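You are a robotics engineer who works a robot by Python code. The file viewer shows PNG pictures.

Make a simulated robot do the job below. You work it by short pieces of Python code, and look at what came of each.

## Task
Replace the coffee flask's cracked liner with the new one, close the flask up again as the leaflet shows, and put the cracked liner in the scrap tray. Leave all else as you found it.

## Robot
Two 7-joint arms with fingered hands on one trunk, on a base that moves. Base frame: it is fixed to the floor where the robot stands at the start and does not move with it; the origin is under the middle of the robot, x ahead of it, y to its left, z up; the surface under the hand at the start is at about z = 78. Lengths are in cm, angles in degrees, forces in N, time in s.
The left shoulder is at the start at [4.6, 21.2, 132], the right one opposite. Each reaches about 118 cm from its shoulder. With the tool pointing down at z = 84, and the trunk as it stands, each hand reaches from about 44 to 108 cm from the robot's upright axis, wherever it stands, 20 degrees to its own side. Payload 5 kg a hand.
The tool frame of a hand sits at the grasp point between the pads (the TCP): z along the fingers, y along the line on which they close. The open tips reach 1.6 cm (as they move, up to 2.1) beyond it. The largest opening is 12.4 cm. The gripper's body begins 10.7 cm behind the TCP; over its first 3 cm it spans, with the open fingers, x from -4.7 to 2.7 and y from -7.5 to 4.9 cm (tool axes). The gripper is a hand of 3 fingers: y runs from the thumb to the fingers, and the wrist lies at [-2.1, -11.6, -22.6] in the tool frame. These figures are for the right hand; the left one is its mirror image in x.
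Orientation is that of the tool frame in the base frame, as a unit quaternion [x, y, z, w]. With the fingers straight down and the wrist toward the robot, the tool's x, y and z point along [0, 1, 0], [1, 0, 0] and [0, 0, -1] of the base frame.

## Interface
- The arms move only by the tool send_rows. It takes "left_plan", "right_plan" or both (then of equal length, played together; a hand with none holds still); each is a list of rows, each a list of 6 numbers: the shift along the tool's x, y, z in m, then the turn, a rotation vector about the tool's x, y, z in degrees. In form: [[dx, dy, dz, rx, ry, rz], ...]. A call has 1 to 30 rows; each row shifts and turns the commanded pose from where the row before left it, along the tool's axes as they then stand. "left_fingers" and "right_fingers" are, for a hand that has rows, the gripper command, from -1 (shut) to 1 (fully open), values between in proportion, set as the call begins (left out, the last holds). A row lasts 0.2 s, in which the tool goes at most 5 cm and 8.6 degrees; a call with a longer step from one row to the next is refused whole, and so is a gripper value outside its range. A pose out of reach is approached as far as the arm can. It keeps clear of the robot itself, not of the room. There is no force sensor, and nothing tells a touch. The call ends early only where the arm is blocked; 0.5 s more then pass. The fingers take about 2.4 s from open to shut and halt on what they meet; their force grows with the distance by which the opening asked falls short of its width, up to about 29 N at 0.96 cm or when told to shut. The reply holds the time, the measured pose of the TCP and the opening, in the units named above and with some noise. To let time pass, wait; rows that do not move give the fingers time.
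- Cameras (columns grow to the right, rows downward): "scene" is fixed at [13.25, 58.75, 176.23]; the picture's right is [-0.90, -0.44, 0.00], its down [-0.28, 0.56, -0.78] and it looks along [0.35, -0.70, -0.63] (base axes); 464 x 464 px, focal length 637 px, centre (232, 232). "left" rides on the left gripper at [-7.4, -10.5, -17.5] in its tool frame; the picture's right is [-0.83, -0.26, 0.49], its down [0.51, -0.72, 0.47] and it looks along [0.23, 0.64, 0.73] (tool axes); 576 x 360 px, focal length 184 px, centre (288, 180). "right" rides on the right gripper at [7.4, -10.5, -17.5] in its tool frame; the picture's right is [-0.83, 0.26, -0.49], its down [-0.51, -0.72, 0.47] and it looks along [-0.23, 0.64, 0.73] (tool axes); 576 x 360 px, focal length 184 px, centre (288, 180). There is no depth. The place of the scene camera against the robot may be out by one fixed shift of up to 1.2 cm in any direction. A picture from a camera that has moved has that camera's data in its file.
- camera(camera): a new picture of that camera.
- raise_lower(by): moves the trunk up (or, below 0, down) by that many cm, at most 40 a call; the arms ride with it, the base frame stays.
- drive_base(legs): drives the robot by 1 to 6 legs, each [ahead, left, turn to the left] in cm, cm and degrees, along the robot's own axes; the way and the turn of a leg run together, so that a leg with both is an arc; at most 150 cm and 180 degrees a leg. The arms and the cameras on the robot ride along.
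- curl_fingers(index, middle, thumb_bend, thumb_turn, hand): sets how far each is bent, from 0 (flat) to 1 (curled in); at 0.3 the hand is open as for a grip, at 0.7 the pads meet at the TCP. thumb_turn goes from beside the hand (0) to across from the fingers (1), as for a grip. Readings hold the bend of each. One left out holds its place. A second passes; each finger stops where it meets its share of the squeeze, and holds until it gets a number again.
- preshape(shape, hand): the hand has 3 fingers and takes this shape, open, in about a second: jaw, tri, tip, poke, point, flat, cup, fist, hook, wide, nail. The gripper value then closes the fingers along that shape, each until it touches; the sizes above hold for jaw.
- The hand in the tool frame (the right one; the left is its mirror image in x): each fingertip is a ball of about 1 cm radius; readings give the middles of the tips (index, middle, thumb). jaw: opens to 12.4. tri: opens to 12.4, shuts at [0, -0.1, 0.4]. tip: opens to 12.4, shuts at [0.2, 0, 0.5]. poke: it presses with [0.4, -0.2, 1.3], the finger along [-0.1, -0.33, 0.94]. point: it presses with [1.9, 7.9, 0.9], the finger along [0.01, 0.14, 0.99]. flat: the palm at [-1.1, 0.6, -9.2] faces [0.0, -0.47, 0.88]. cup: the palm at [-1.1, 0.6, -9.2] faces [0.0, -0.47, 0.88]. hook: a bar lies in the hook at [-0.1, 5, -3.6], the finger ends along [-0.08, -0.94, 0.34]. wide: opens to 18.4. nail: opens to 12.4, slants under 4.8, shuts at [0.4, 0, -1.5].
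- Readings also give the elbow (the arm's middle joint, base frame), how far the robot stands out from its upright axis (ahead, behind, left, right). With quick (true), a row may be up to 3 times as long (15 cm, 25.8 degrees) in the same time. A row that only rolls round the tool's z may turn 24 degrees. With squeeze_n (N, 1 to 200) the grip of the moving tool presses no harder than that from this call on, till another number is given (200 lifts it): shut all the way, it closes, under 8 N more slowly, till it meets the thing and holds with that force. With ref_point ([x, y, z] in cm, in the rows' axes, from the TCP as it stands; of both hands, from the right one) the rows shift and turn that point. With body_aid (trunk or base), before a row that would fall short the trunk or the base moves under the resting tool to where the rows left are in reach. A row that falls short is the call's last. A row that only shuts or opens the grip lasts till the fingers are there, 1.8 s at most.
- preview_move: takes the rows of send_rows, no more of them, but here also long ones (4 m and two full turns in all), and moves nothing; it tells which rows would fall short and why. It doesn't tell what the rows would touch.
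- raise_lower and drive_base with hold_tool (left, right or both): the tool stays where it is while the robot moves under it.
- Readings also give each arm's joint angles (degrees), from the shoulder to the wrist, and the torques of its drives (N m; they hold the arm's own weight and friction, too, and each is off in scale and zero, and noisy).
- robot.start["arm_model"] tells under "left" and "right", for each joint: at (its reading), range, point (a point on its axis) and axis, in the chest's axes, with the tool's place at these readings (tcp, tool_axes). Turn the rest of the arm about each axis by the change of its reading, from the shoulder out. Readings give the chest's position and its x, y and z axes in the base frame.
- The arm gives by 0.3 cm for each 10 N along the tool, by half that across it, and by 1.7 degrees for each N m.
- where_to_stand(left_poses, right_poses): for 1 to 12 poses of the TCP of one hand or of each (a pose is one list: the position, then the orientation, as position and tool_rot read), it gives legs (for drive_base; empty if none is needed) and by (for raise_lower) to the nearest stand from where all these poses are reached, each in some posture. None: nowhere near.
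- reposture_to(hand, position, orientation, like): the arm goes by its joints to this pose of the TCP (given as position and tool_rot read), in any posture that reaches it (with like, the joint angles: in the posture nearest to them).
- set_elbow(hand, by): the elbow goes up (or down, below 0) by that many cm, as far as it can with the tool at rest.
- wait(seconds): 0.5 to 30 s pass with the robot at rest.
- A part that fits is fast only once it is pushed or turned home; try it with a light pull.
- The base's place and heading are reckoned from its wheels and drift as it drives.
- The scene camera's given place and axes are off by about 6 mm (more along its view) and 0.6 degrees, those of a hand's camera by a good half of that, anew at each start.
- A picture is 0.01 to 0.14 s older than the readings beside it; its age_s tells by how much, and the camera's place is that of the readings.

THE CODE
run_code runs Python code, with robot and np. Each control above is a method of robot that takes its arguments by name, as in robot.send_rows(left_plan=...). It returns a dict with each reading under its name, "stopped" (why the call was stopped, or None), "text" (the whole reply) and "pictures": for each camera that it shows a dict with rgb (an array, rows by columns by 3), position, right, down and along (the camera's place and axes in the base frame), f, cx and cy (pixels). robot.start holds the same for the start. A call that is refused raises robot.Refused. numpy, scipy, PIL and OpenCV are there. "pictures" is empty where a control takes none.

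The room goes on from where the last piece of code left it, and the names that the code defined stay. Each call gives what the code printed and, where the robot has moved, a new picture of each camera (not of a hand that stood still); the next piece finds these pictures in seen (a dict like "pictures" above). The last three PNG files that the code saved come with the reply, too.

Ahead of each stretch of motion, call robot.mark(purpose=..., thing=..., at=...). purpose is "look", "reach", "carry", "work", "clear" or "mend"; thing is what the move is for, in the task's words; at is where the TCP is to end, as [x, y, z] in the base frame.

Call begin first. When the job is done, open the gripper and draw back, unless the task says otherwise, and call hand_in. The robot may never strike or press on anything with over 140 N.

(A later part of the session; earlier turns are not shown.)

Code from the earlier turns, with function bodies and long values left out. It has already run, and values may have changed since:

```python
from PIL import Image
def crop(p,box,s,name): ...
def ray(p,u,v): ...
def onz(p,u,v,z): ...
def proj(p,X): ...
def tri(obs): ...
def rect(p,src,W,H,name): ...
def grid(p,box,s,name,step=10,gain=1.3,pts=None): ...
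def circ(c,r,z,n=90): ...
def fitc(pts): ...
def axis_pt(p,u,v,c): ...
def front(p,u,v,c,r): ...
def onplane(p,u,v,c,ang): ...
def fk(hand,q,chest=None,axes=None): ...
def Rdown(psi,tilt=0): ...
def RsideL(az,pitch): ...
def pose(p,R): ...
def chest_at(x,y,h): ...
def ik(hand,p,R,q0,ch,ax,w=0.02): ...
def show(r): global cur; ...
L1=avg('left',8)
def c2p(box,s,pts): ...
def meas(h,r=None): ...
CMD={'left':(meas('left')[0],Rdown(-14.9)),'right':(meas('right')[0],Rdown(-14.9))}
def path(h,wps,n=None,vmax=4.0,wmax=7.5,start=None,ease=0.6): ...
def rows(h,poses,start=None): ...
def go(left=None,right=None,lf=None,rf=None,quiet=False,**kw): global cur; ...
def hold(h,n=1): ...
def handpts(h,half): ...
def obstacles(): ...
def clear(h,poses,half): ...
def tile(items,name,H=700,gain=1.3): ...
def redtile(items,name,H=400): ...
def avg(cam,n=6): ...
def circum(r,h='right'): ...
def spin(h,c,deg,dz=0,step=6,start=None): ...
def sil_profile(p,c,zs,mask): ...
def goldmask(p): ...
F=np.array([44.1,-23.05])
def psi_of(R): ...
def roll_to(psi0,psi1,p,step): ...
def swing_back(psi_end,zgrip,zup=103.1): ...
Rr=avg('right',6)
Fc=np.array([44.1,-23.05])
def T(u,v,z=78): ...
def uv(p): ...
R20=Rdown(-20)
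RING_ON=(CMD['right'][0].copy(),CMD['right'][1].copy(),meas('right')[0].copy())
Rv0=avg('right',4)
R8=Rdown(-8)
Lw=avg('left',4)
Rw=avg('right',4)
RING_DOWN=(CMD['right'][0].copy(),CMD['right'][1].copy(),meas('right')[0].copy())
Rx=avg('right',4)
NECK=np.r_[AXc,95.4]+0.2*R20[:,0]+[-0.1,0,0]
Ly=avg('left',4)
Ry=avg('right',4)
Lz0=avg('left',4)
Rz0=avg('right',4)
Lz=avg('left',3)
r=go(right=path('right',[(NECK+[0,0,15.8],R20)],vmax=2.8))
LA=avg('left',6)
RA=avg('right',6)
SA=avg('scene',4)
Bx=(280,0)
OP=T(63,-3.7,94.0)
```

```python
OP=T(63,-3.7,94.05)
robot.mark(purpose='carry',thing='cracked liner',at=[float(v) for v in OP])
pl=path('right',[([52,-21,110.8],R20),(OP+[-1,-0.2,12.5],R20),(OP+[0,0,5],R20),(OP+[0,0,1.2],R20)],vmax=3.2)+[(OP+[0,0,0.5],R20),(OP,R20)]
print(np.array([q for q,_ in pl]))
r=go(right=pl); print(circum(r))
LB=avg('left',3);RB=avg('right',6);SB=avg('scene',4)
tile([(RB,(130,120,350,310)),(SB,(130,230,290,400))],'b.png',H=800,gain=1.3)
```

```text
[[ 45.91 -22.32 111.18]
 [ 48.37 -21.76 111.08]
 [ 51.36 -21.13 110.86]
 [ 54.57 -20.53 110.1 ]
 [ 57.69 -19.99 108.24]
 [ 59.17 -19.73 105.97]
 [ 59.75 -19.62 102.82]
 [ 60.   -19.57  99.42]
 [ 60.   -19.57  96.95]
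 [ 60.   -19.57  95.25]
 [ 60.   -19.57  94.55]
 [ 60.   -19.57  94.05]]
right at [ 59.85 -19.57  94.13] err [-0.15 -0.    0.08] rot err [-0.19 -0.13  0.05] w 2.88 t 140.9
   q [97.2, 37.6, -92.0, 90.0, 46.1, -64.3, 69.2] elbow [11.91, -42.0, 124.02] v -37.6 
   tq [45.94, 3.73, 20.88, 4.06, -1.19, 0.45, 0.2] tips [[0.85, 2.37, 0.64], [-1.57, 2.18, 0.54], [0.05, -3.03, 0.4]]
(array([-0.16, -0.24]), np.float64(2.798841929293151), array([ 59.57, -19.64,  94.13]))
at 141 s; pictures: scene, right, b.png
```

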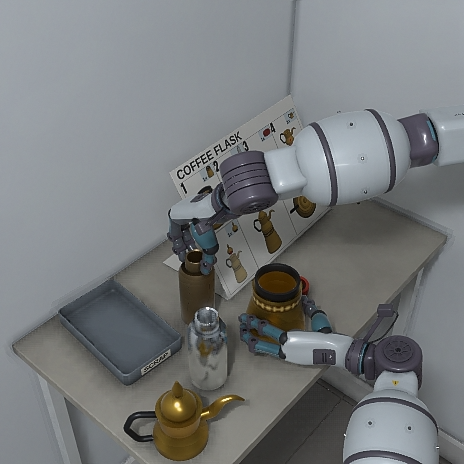

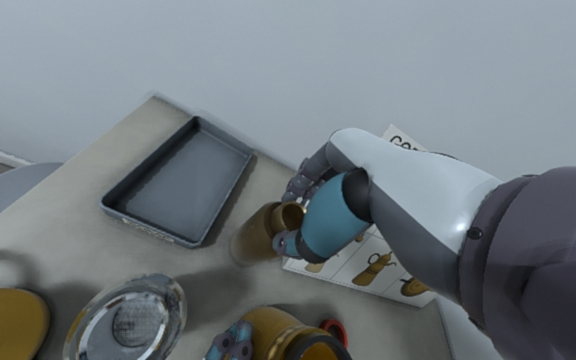

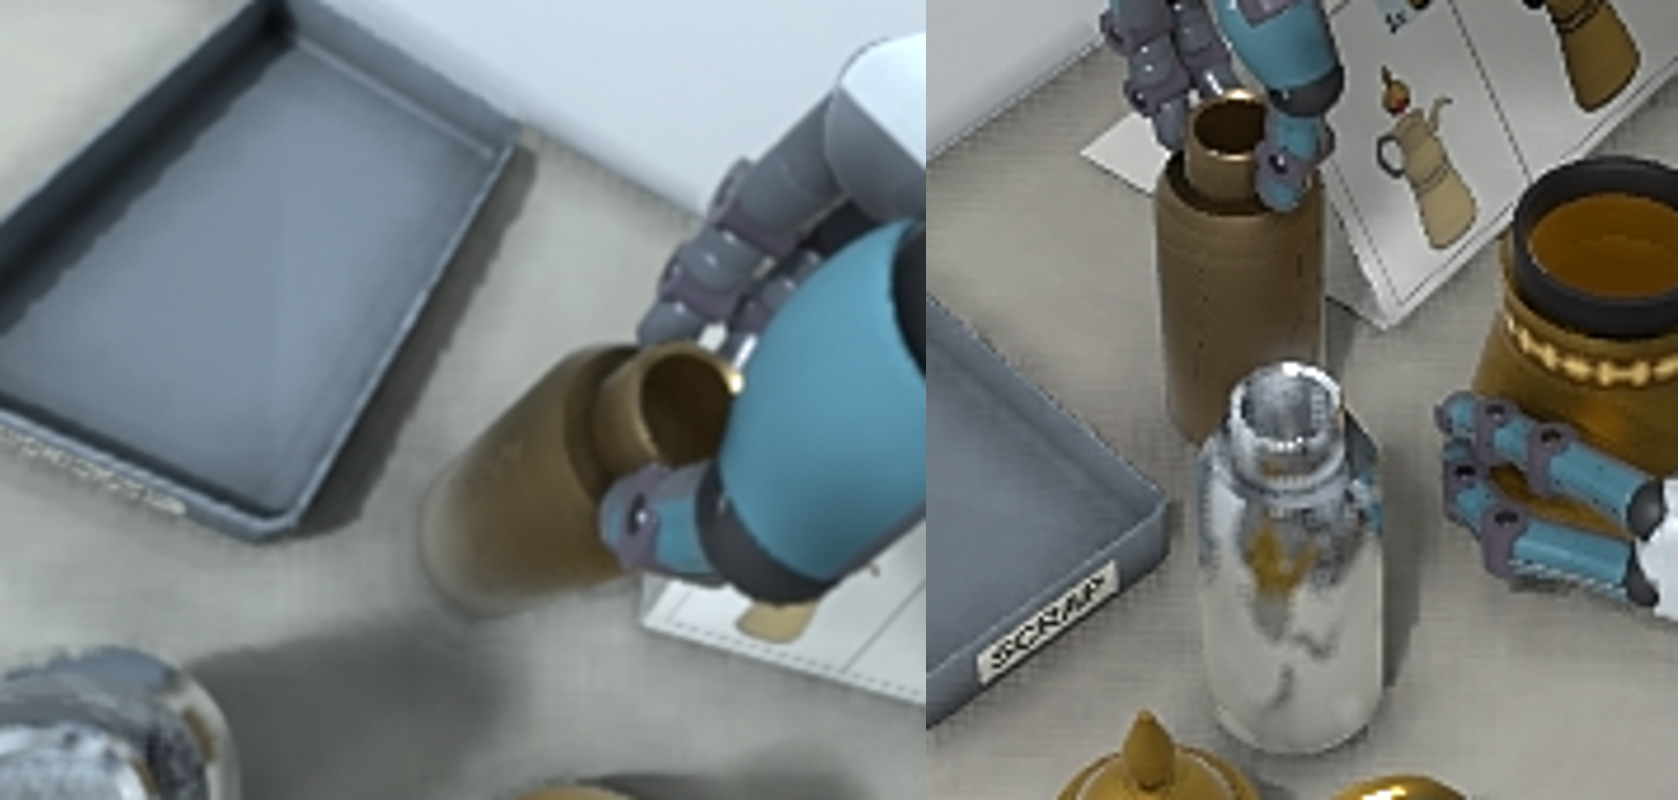

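```python
def ov(p,box,s,cs,gain=1.3):
    from PIL import ImageDraw
    im=Image.fromarray(np.clip(np.asarray(p['rgb'])*gain,0,255).astype(np.uint8)).crop(box)
    im=im.resize((int(im.width*s),int(im.height*s)),Image.BICUBIC); d=ImageDraw.Draw(im)
    for c,r_,z in cs:
        for u,v in proj(p,circ(c,r_,z,48)):
            x=(u-box[0])*s;y=(v-box[1])*s; d.ellipse([x-1,y-1,x+1,y+1],fill='red')
    return im
def hcat(ims,name):
    o=Image.new('RGB',(sum(i.width for i in ims),max(i.height for i in ims)));x=0
    for i in ims:o.paste(i,(x,0));x+=i.width
    o.save(name)
def around(p,X,h):
    u,v=proj(p,X); return (int(u-h),int(v-h),int(u+h),int(v+h))
NL=np.array([50.45,-7.35])
cs=[(NL,2.03,95.05),(NL,3.6,79.1),(NL,3.0,92.5)]
hcat([ov(p,around(p,np.r_[NL,90],45),6,cs) for p in(Ry,RA,Rr)],'a.png')
hcat([ov(p,around(p,np.r_[NL,92],45),6,cs) for p in(L1,Ly)]+[ov(Ry,around(Ry,np.r_[F,95],45),6,[(np.array([43.95,-22.9]),2.03,96.15),(np.array([43.95,-22.9]),4.35,93)])],'b.png')
```

```text
at 141 s; pictures: a.png, b.png
```

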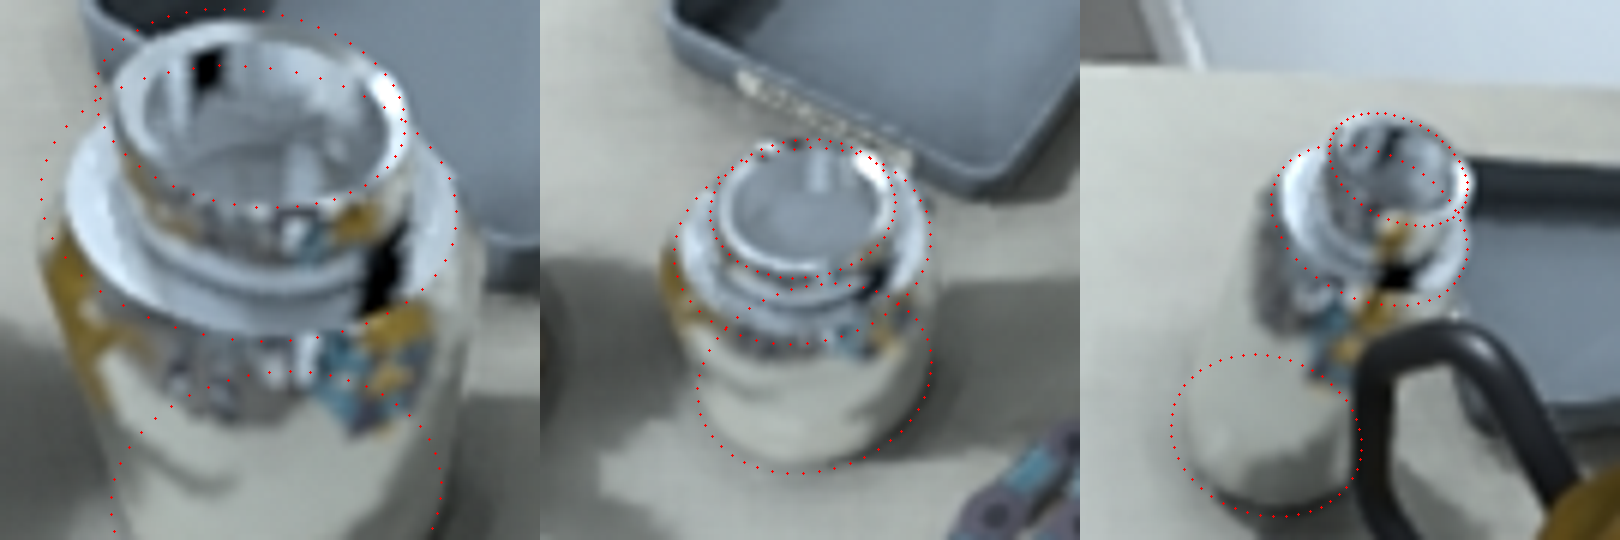

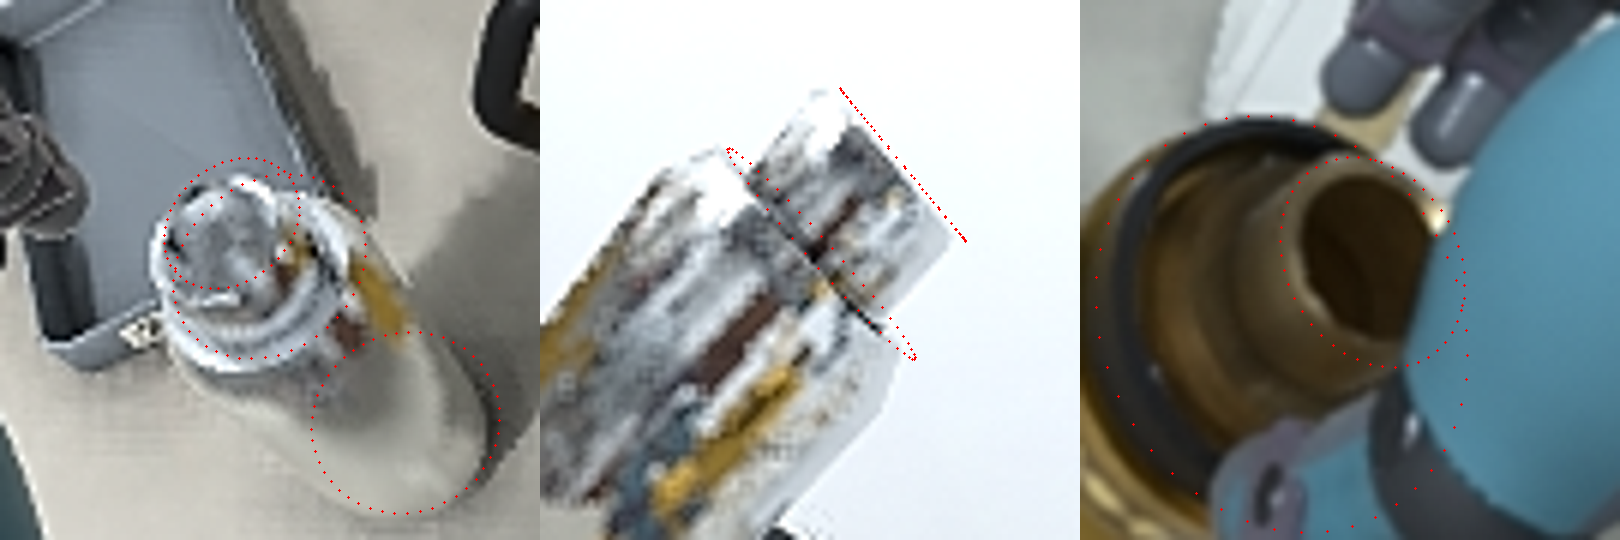

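```python
OLD_DOWN=(CMD['right'][0].copy(),CMD['right'][1].copy(),meas('right')[0].copy())
robot.mark(purpose='clear',thing='cracked liner',at=[float(v) for v in OP+[0,0,4]])
r=go(right=[(OP+[0,0,-0.15],R20)],rf=0.1)
RC=avg('right',4)
NL=np.array([50.45,-7.3])
NP=np.r_[NL,94.1]+0.2*R20[:,0]+0.2*R20[:,1]
robot.mark(purpose='reach',thing='new liner',at=[float(v) for v in NP])
pl=path('right',[(OP+[-0.1,0.1,3.3],R20),((OP+NP)/2+[0,0,4.4],R20),(NP+[0.1,-0.1,3.3],R20),(NP,R20)],vmax=2.8)
r=go(right=pl)
RD=avg('right',6);LD=avg('left',4)
bx=(255,180,325,250)
hcat([ov(Ry,bx,8,[]),ov(RC,bx,8,[]),ov(RD,bx,8,[])],'a.png')
tile([(LD,(200,0,360,150))],'b.png',H=700,gain=1.1)
```

```text
right at [ 59.89 -19.63  94.12] err [-0.11 -0.06  0.22] rot err [-0.19 -0.13  0.05] w 3.33 t 141.6
   q [97.1, 37.6, -92.0, 89.9, 45.9, -64.2, 69.2] elbow [12.01, -42.14, 123.77] v -37.7 
   tq [42.9, 3.56, 19.47, 3.94, -0.94, 0.03, 0.25] tips [[0.89, 2.63, 0.54], [-1.58, 2.27, 0.5], [0.01, -3.22, 0.31]]
right at [50.79 -7.02 94.11] err [0.08 0.16 0.01] rot err [-0.25 -0.04  0.05] w 6.88 t 144.8
   q [96.2, 35.2, -93.5, 107.3, 39.7, -77.5, 84.9] elbow [13.22, -40.6, 122.98] v -35.9 
   tq [41.54, 2.53, 20.26, 5.02, -1.24, 0.19, 0.26] tips [[0.77, 4.41, 0.48], [-1.51, 4.36, 0.47], [-0.05, -4.48, 0.37]]
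at 145 s; pictures: scene, right, a.png, b.png
```

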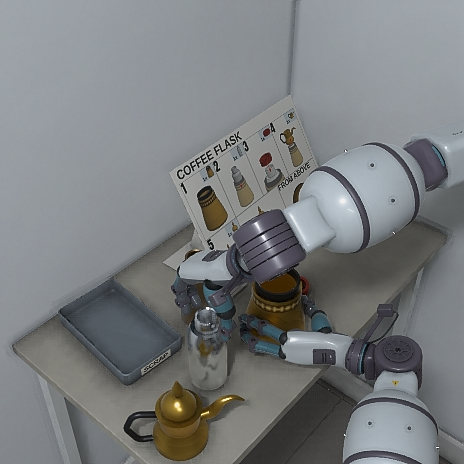

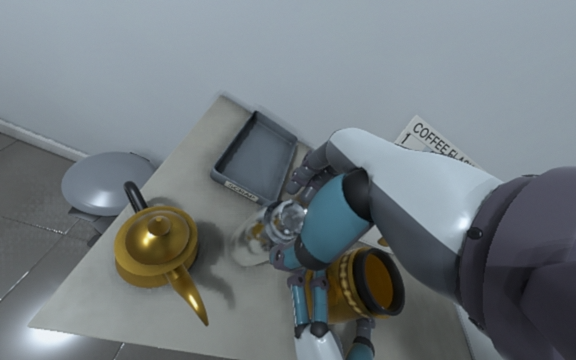

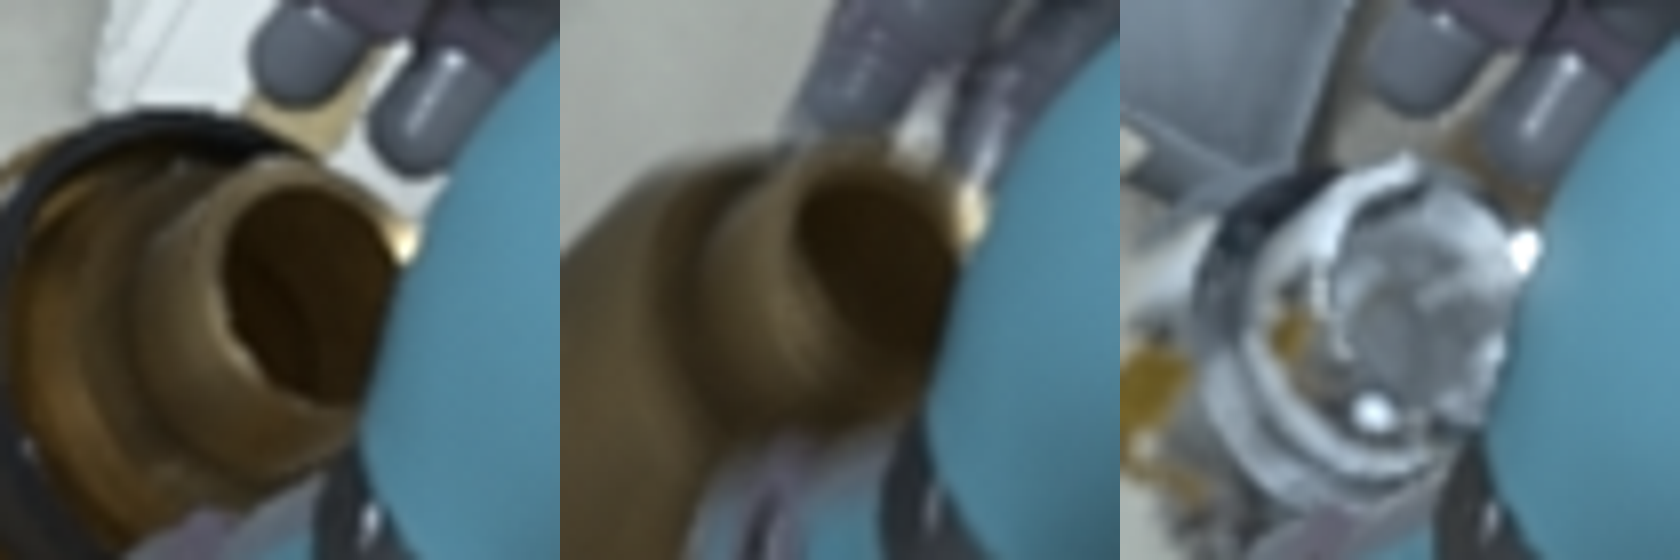

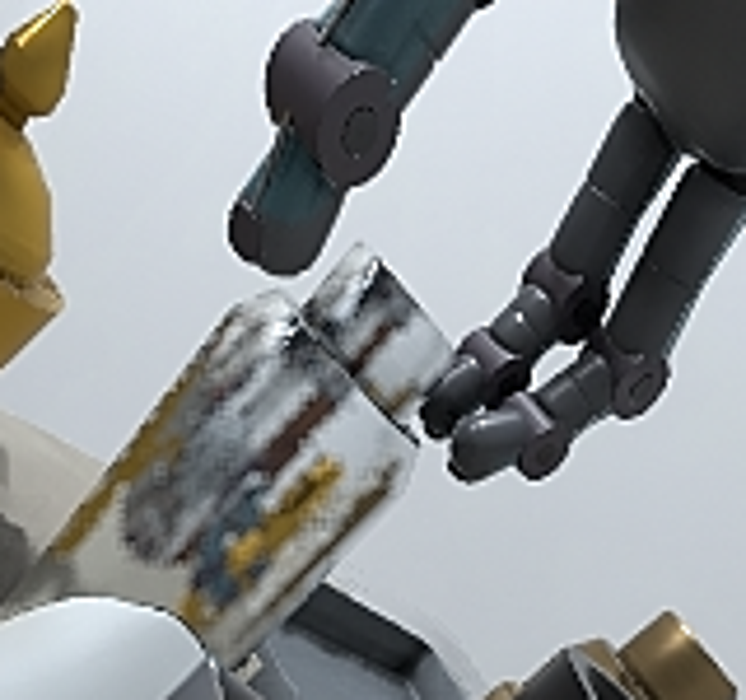

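```python
r=go(right=hold('right'),rf=-1,squeeze_n=14); print(circum(r))
OVER=NECK+[0,0,15.0]
robot.mark(purpose='carry',thing='new liner',at=[float(v) for v in NECK])
pl=path('right',[(NP+[0,0,6],R20),(NP+[-0.5,-1.2,14.5],R20),([47,-15,111.6],R20),(OVER+[0.2,0.6,0.9],R20),(OVER,R20)],vmax=3.0)
print(np.array([q for q,_ in pl]))
r=go(right=pl); print(circum(r))
LE=avg('left',6);RE=avg('right',6);SE=avg('scene',4)
grid(LE,(280,0,576,260),4,'a.png',gain=1.1)
tile([(RE,(190,160,350,310)),(SE,(170,200,330,350))],'b.png',H=800,gain=1.3)
```

```text
right at [50.75 -6.97 94.19] err [0.04 0.21 0.09] rot err [-0.19 -0.13  0.05] w 3.35 t 147.0
   q [96.2, 35.3, -93.5, 107.3, 39.7, -77.5, 84.9] elbow [13.3, -40.43, 122.83] v -35.7 
   tq [42.15, 2.64, 21.31, 4.91, -1.46, 0.1, 0.32] tips [[0.95, 2.57, 0.47], [-1.45, 2.2, 0.49], [0.0, -2.98, 0.31]]
(array([ 0.14, -0.15]), np.float64(2.8357439300010507), array([50.66, -6.79, 94.19]))
[[ 50.71  -7.18  95.52]
 [ 50.71  -7.18  97.59]
 [ 50.71  -7.18 100.21]
 [ 50.64  -7.33 103.19]
 [ 50.48  -7.73 106.15]
 [ 50.24  -8.3  108.41]
 [ 49.58  -9.65 109.88]
 [ 48.31 -12.19 111.08]
 [ 47.05 -14.89 111.6 ]
 [ 46.   -17.54 111.58]
 [ 45.04 -20.2  111.48]
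 [ 44.44 -21.92 111.33]
 [ 44.17 -22.73 110.4 ]]
right at [ 44.01 -22.71 110.41] err [-0.16  0.02  0.01] rot err [-0.16  0.03  0.05] w 3.26 t 150.1
   q [106.5, 56.3, -86.1, 118.0, 55.4, -78.3, 69.6] elbow [-0.52, -50.34, 130.99] v -48.8 
   tq [37.02, 1.51, 22.01, 2.72, -1.53, 0.62, 0.37] tips [[0.95, 2.57, 0.47], [-1.58, 2.16, 0.52], [0.0, -2.98, 0.31]]
(array([ 0.09, -0.14]), np.float64(2.8422111736201243), array([ 43.91, -22.58, 110.41]))
at 150 s; pictures: scene, right, a.png, b.png
```

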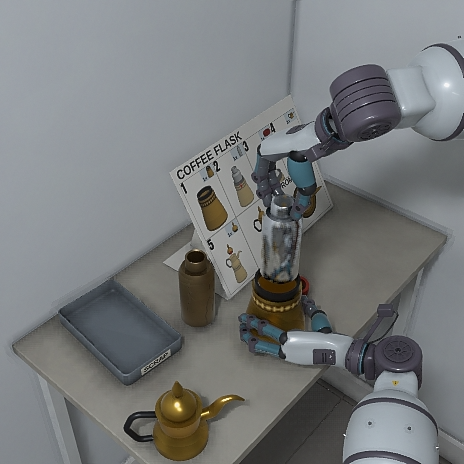

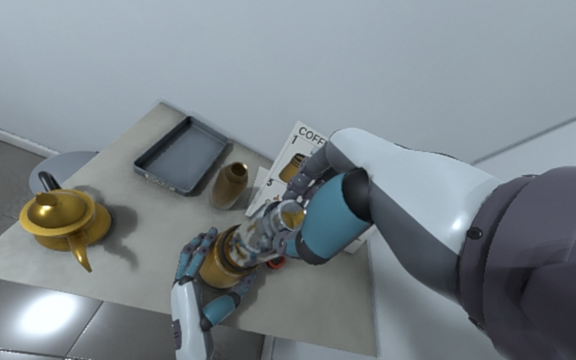

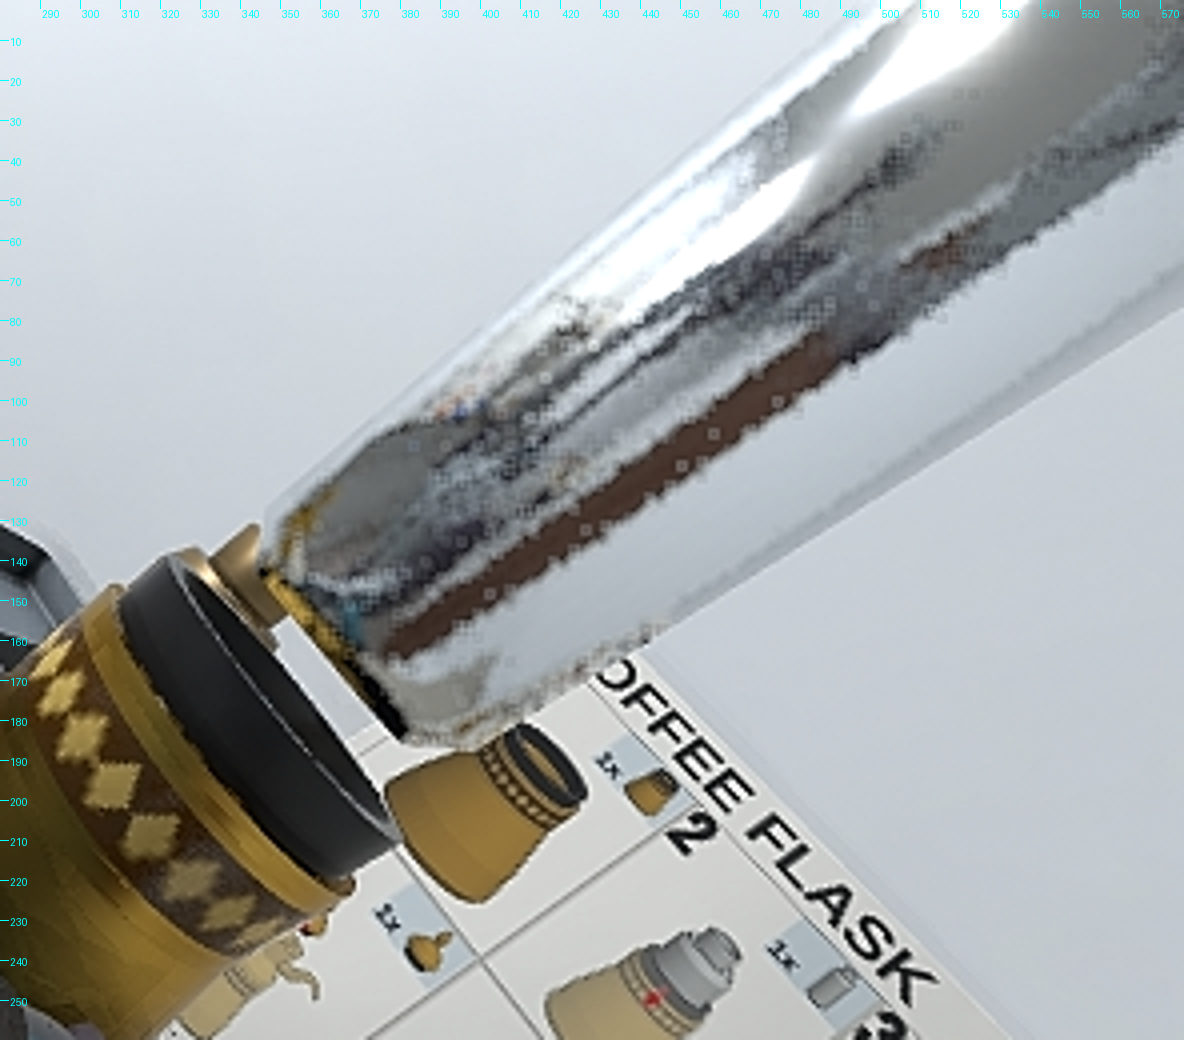

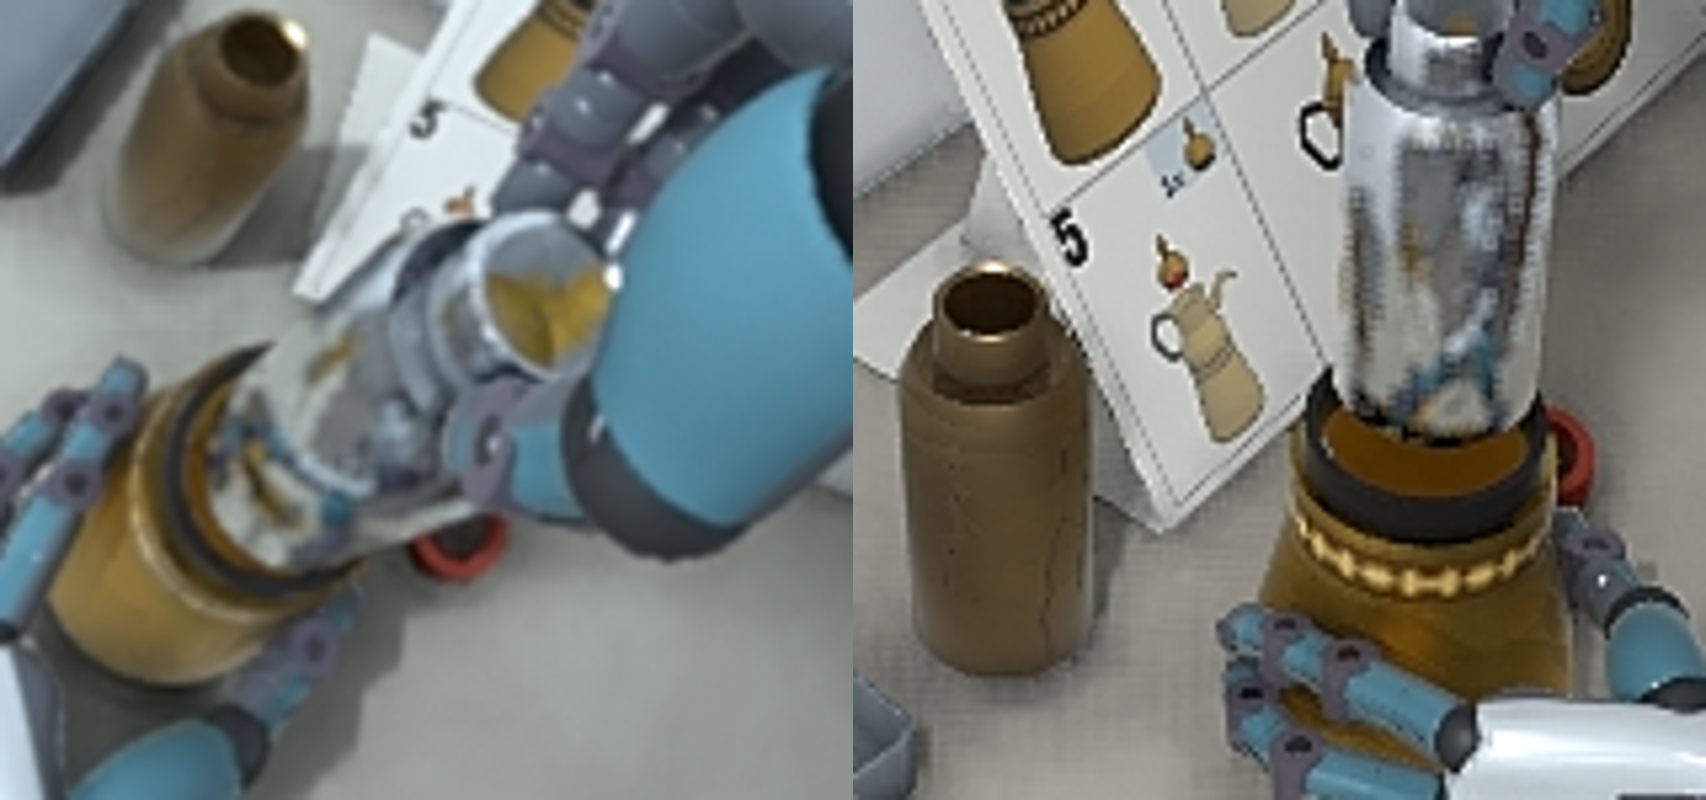

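```python
Bx=(280,0)
for n,q in dict(bL=(261,572),bR=(404,738),cL=(266,508),cR=(480,746),uL=(700,150),uR=(1000,425),colL=(173,555),colR=(400,845)).items():
    print(n,np.round(axis_pt(LE,*c2p(Bx,4,[q])[0],Fc),2))
cS2=np.array([44.9,-24.45])
a=np.concatenate([SA['rgb'][255:305,250:306],SE['rgb'][255:305,250:306]],1)
Image.fromarray(np.clip(a*1.5,0,255).astype(np.uint8)).resize((112*14,700),Image.BICUBIC).save('a.png')
```

```text
bL [94.33  2.5 ]
bR [94.46  2.64]
cL [95.33  3.61]
cR [95.57  3.65]
uL [104.96   3.52]
uR [105.     3.61]
colL [93.03  4.2 ]
colR [92.98  4.56]
at 150 s; pictures: a.png
```

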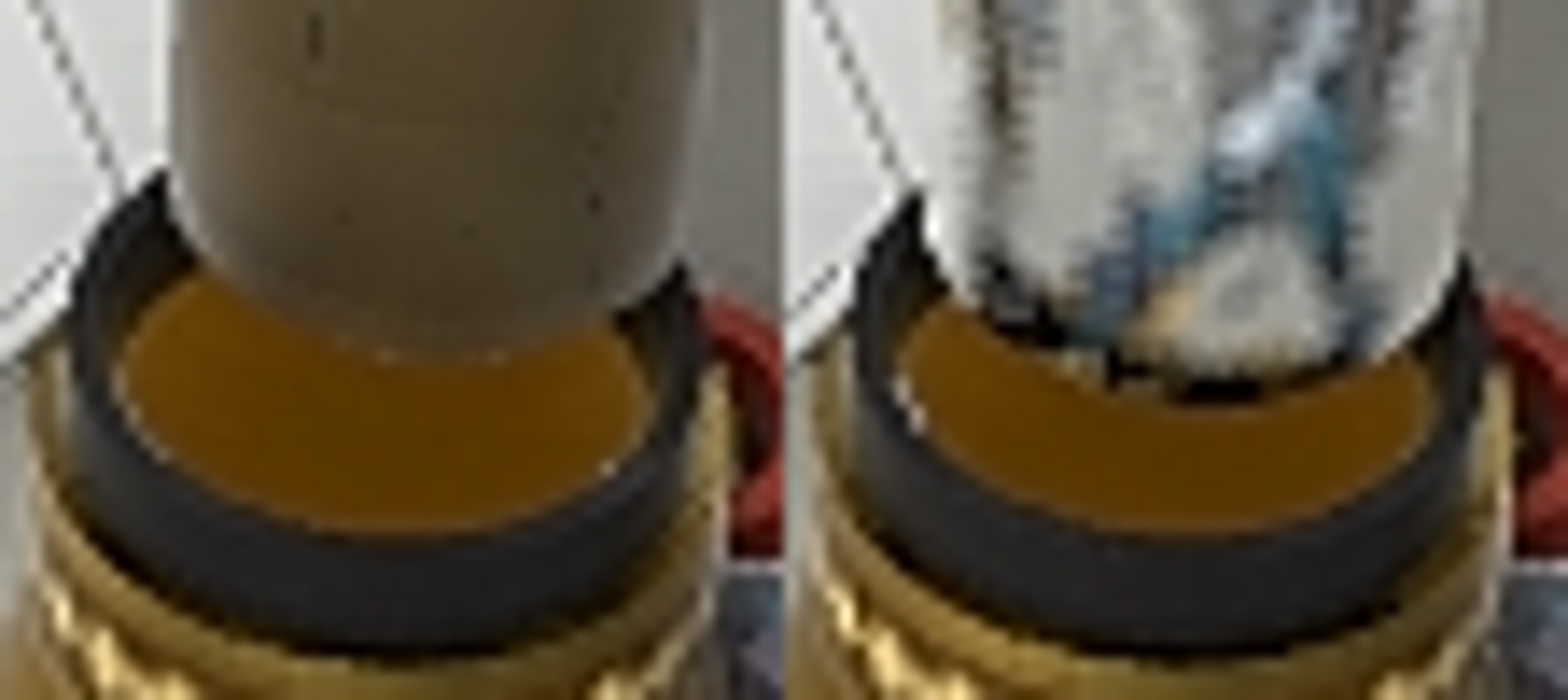

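```python
IN=NECK+[0.2,-0.14,0]; IN[2]=95.15
pl=[(np.r_[IN[:2],109.6],R20),(np.r_[IN[:2],108.4],R20),(np.r_[IN[:2],107.0],R20)]
pl+=path('right',[(IN+[0,0,1.0],R20)],vmax=2.2,start=pl[-1],ease=0.5)+[(IN+[0,0,0.4],R20),(IN,R20)]
r=go(right=pl); print(circum(r)); print(r['left_position'],r['left_joint torques'])
LF=avg('left',6);RF=avg('right',6)
tile([(Lz0,(290,100,420,240)),(LF,(290,100,420,240))],'a.png',H=800,gain=1.2)
tile([(Rz0,(230,170,330,270)),(RF,(230,170,330,270))],'b.png',H=700,gain=1.3)
```

```text
right at [ 44.28 -22.9   95.37] err [-0.09 -0.03  0.22] rot err [-0.19 -0.13  0.05] w 3.27 t 152.8
   q [95.1, 55.0, -91.3, 114.8, 41.3, -69.4, 75.3] elbow [-0.14, -49.87, 124.6] v -48.3 
   tq [33.42, 5.59, 18.26, 4.55, -0.93, 0.42, 0.27] tips [[0.9, 2.52, 0.49], [-1.58, 2.16, 0.52], [0.0, -2.98, 0.31]]
(array([ 0.02, -0.16]), np.float64(2.8199789951576495), array([ 44.14, -22.82,  95.37]))
[43.85, -22.94, 84.01] [29.46, -9.67, 0.93, 4.51, -0.1, -0.2, -0.84]
at 153 s; pictures: scene, right, a.png, b.png
```

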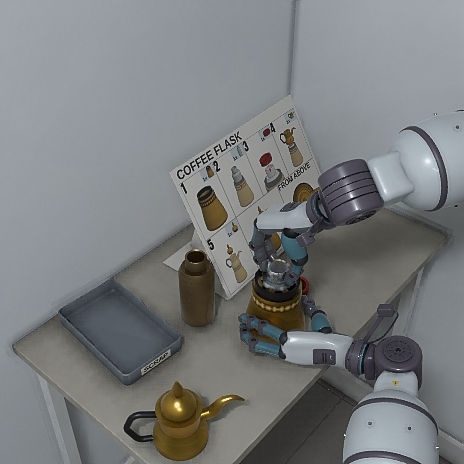

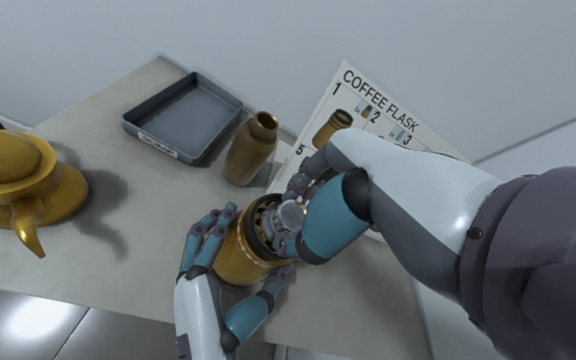

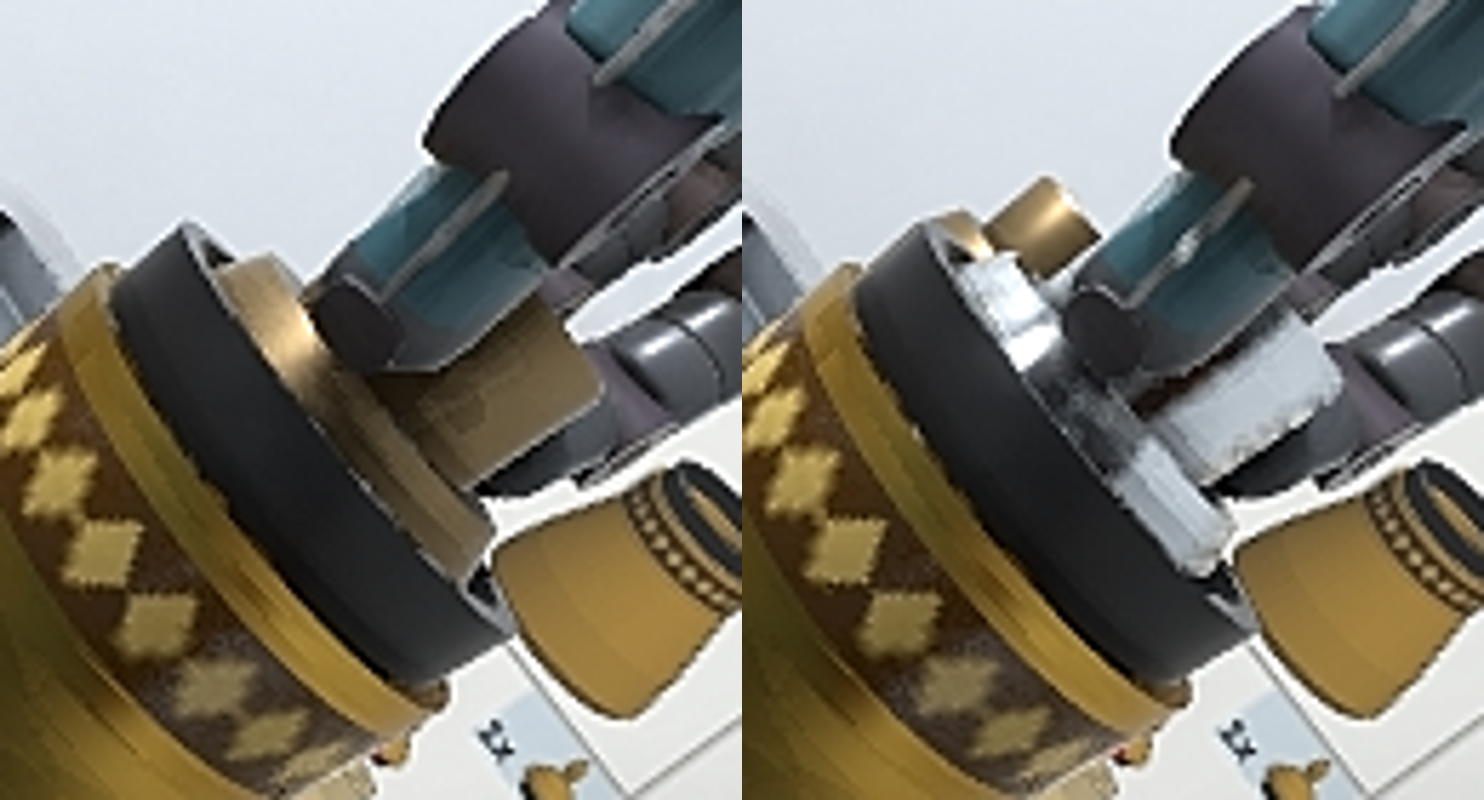

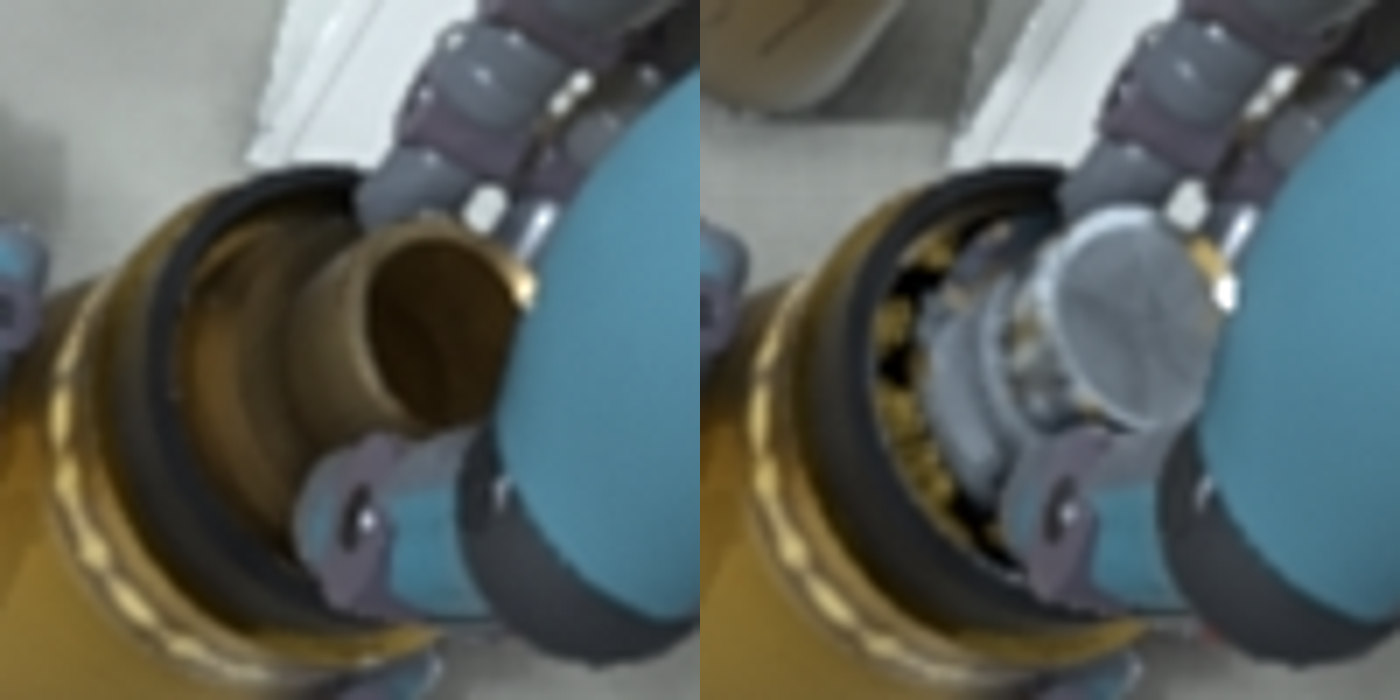

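```python
robot.mark(purpose='clear',thing='new liner',at=[float(v) for v in IN+[0,0,3.5]])
r=go(right=hold('right'),rf=0.15,quiet=True)
LG=avg('left',4);RG_=avg('right',4)
GP2=RING_DOWN[0]+[-0.1,0.03,0.03]
robot.mark(purpose='reach',thing='red ring',at=[float(v) for v in GP2])
pl=path('right',[(IN+[0,-0.2,3.2],R20),(IN+[0.3,-6,4.2],Rdown(-16)),(GP2+[0,0.3,16],R8),(GP2+[0,0,6],R8),(GP2,R8)],vmax=3.4)
r=go(right=pl)
RH=avg('right',4);LH=avg('left',6);SH=avg('scene',4)
tile([(Rx,(240,170,330,280)),(RH,(240,170,330,280))],'a.png',H=700,gain=1.6)
tile([(Lw,(290,110,420,240)),(LH,(290,110,420,240))],'b.png',H=800,gain=1.2)
tile([(Rw,(20,0,290,150)),(RH,(20,0,290,150))],'c.png',H=450,gain=1.5)
```

```text
right at [ 44.21 -22.86  95.13] err [-0.16  0.01 -0.02] rot err [-0.19 -0.13  0.05] w 7.16 t 154.3
right at [ 45.29 -36.29  79.64] err [ 0.09 -0.14 -0.04] rot err [-0.09 -0.08 -0.11] w 7.18 t 157.2
   q [85.9, 58.4, -95.6, 94.5, 43.3, -38.6, 53.5] elbow [-4.33, -50.58, 120.84] v -50.0 
   tq [34.91, 10.53, 19.51, 5.0, -0.63, 0.78, 0.2] tips [[0.85, 4.52, 0.45], [-1.46, 4.66, 0.53], [-0.09, -4.74, 0.41]]
at 157 s; pictures: scene, right, a.png, b.png, c.png
```

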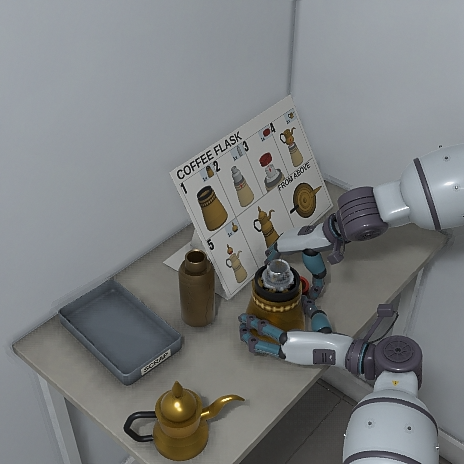

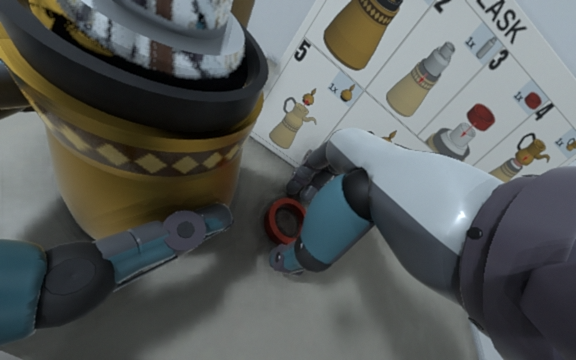

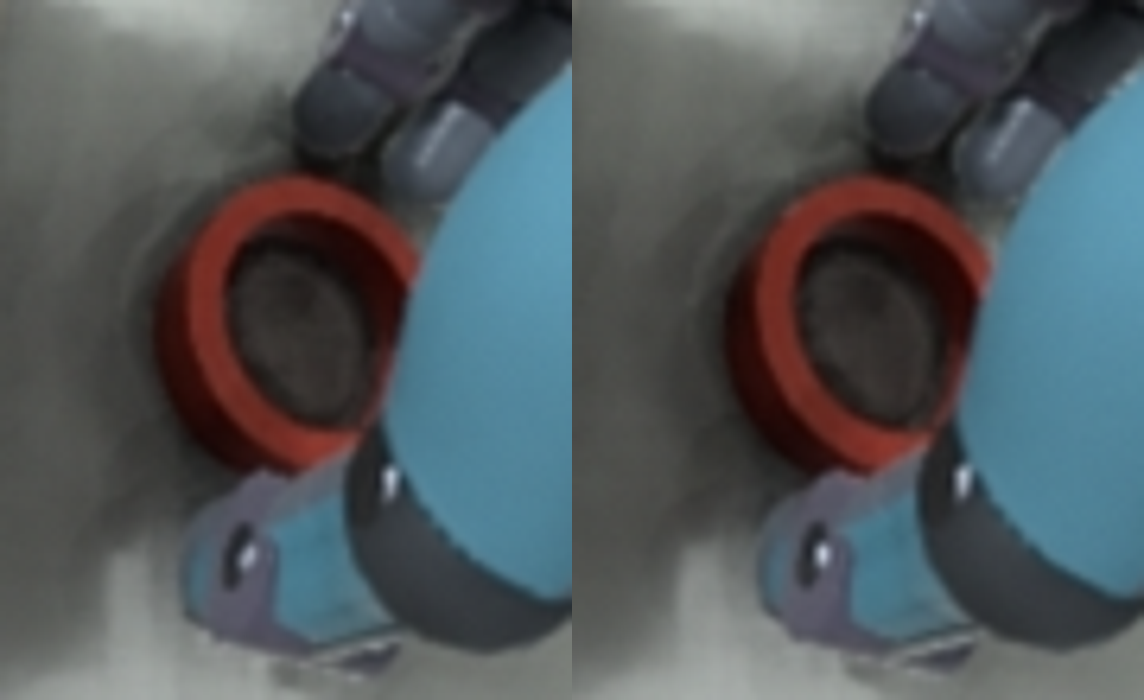

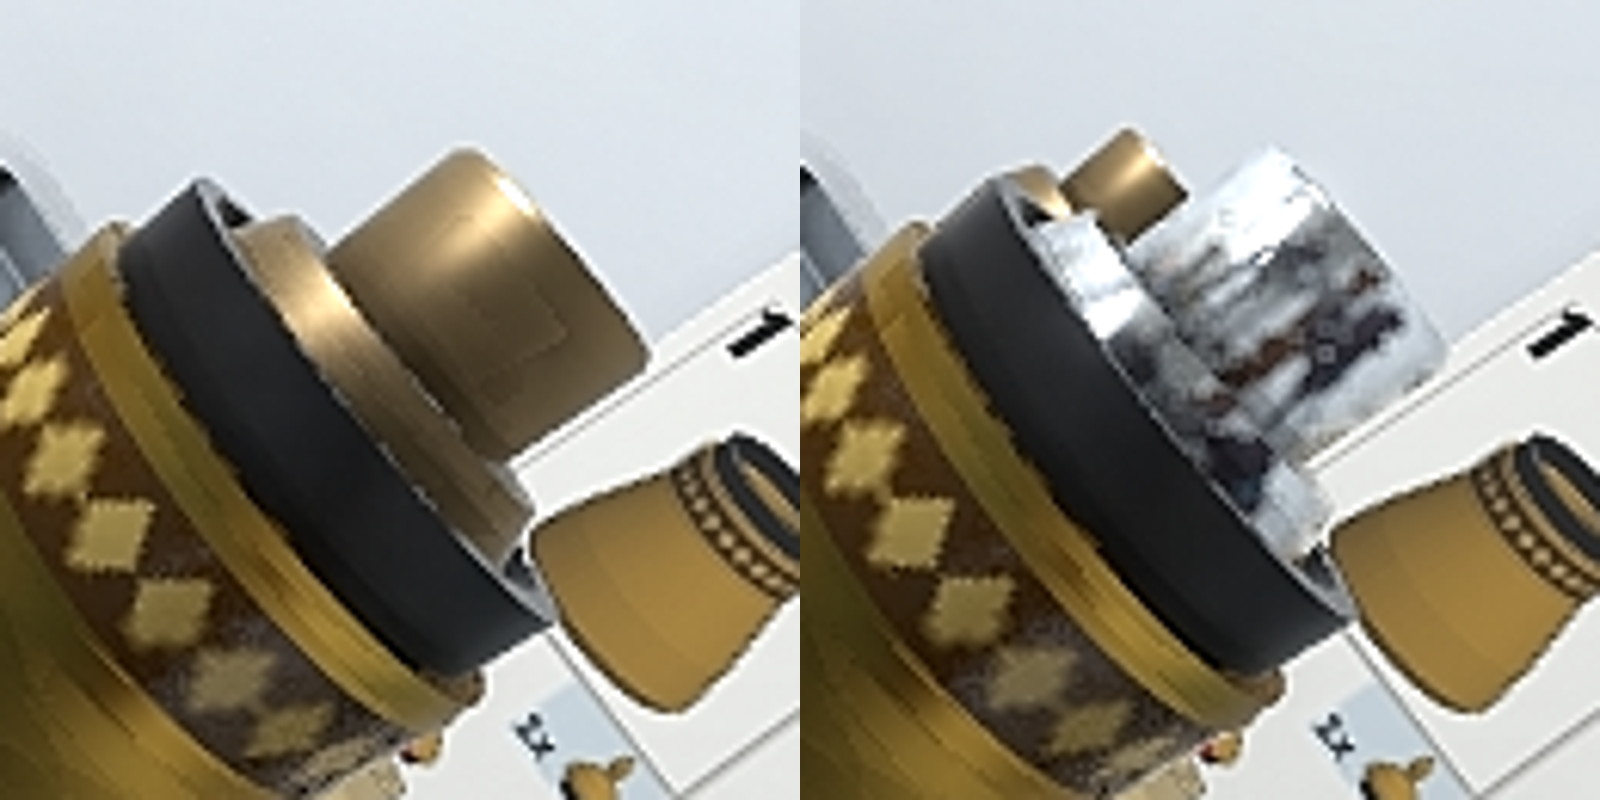

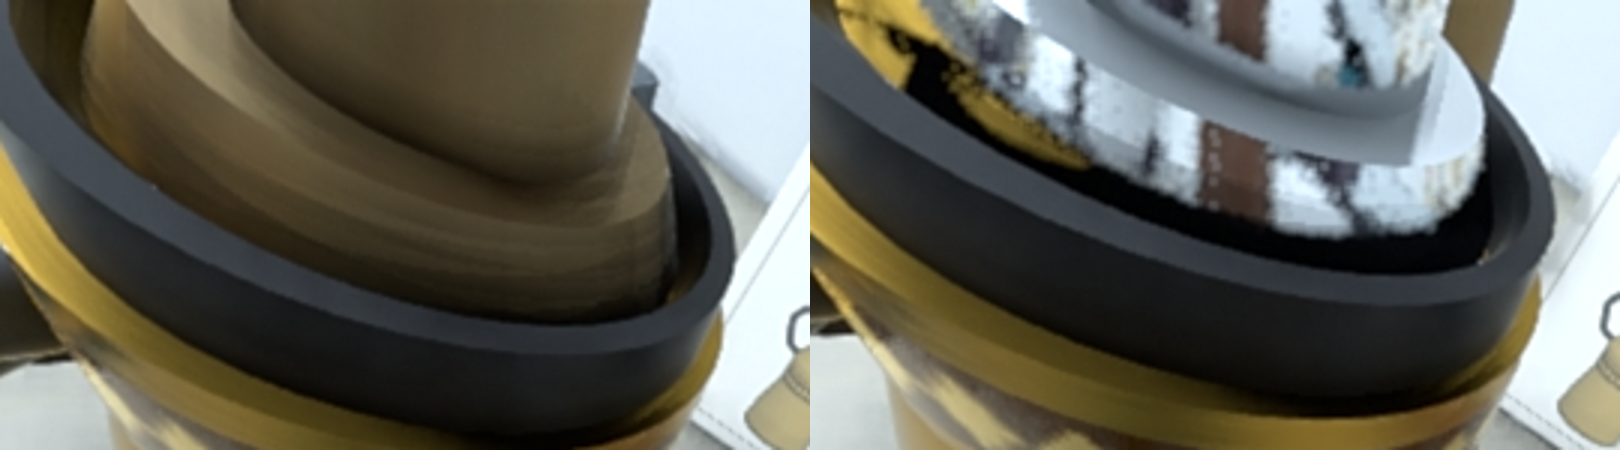

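```python
r=go(right=hold('right'),rf=-1,squeeze_n=12); print(circum(r))
RO=RING_ON[0].copy(); RO[2]=98.3
robot.mark(purpose='carry',thing='red ring',at=[float(v) for v in RING_ON[0]])
pl=path('right',[(GP2+[0,0,6],R8),(GP2+[0,0.4,16.5],R8),(RO+[0.3,-6,1.6],Rdown(-16)),(RO+[0,-0.5,0.9],R20),(RO,R20)],vmax=3.2)
r=go(right=pl); print(circum(r))
LI=avg('left',6);RI=avg('right',6);SI=avg('scene',6)
grid(LI,(330,80,450,210),8,'a.png',gain=1.1)
tile([(Rv0,(250,180,320,255)),(RI,(250,180,320,255))],'b.png',H=750,gain=1.3)
tile([(SI,(255,240,305,300))],'c.png',H=750,gain=1.3)
```

```text
right at [ 45.29 -36.31  79.61] err [ 0.09 -0.16 -0.07] rot err [-0.09 -0.08 -0.19] w 4.71 t 158.8
   q [85.8, 58.4, -95.6, 94.5, 43.2, -38.6, 53.6] elbow [-4.05, -50.73, 120.85] v -50.1 
   tq [34.94, 10.85, 19.86, 5.29, -0.55, 0.86, 0.29] tips [[0.89, 3.29, 0.55], [-1.52, 3.29, 0.41], [0.01, -3.74, 0.37]]
(array([-0.32, -0.13]), np.float64(3.625357937328727), array([ 45.12, -36.6 ,  79.61]))
right at [ 43.99 -22.77  98.35] err [-0.26  0.01  0.05] rot err [ 0.03  0.16 -0.04] w 4.54 t 161.7
   q [98.1, 55.4, -91.3, 115.9, 44.6, -71.0, 74.5] elbow [-0.21, -49.74, 126.48] v -48.2 
   tq [34.63, 4.79, 20.88, 3.87, -1.1, 0.39, 0.16] tips [[0.83, 3.11, 0.55], [-1.62, 3.18, 0.52], [0.01, -3.74, 0.37]]
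(array([-0.49, -0.21]), np.float64(3.5693223999585055), array([ 43.63, -23.16,  98.35]))
at 162 s; pictures: scene, right, a.png, b.png, c.png
```

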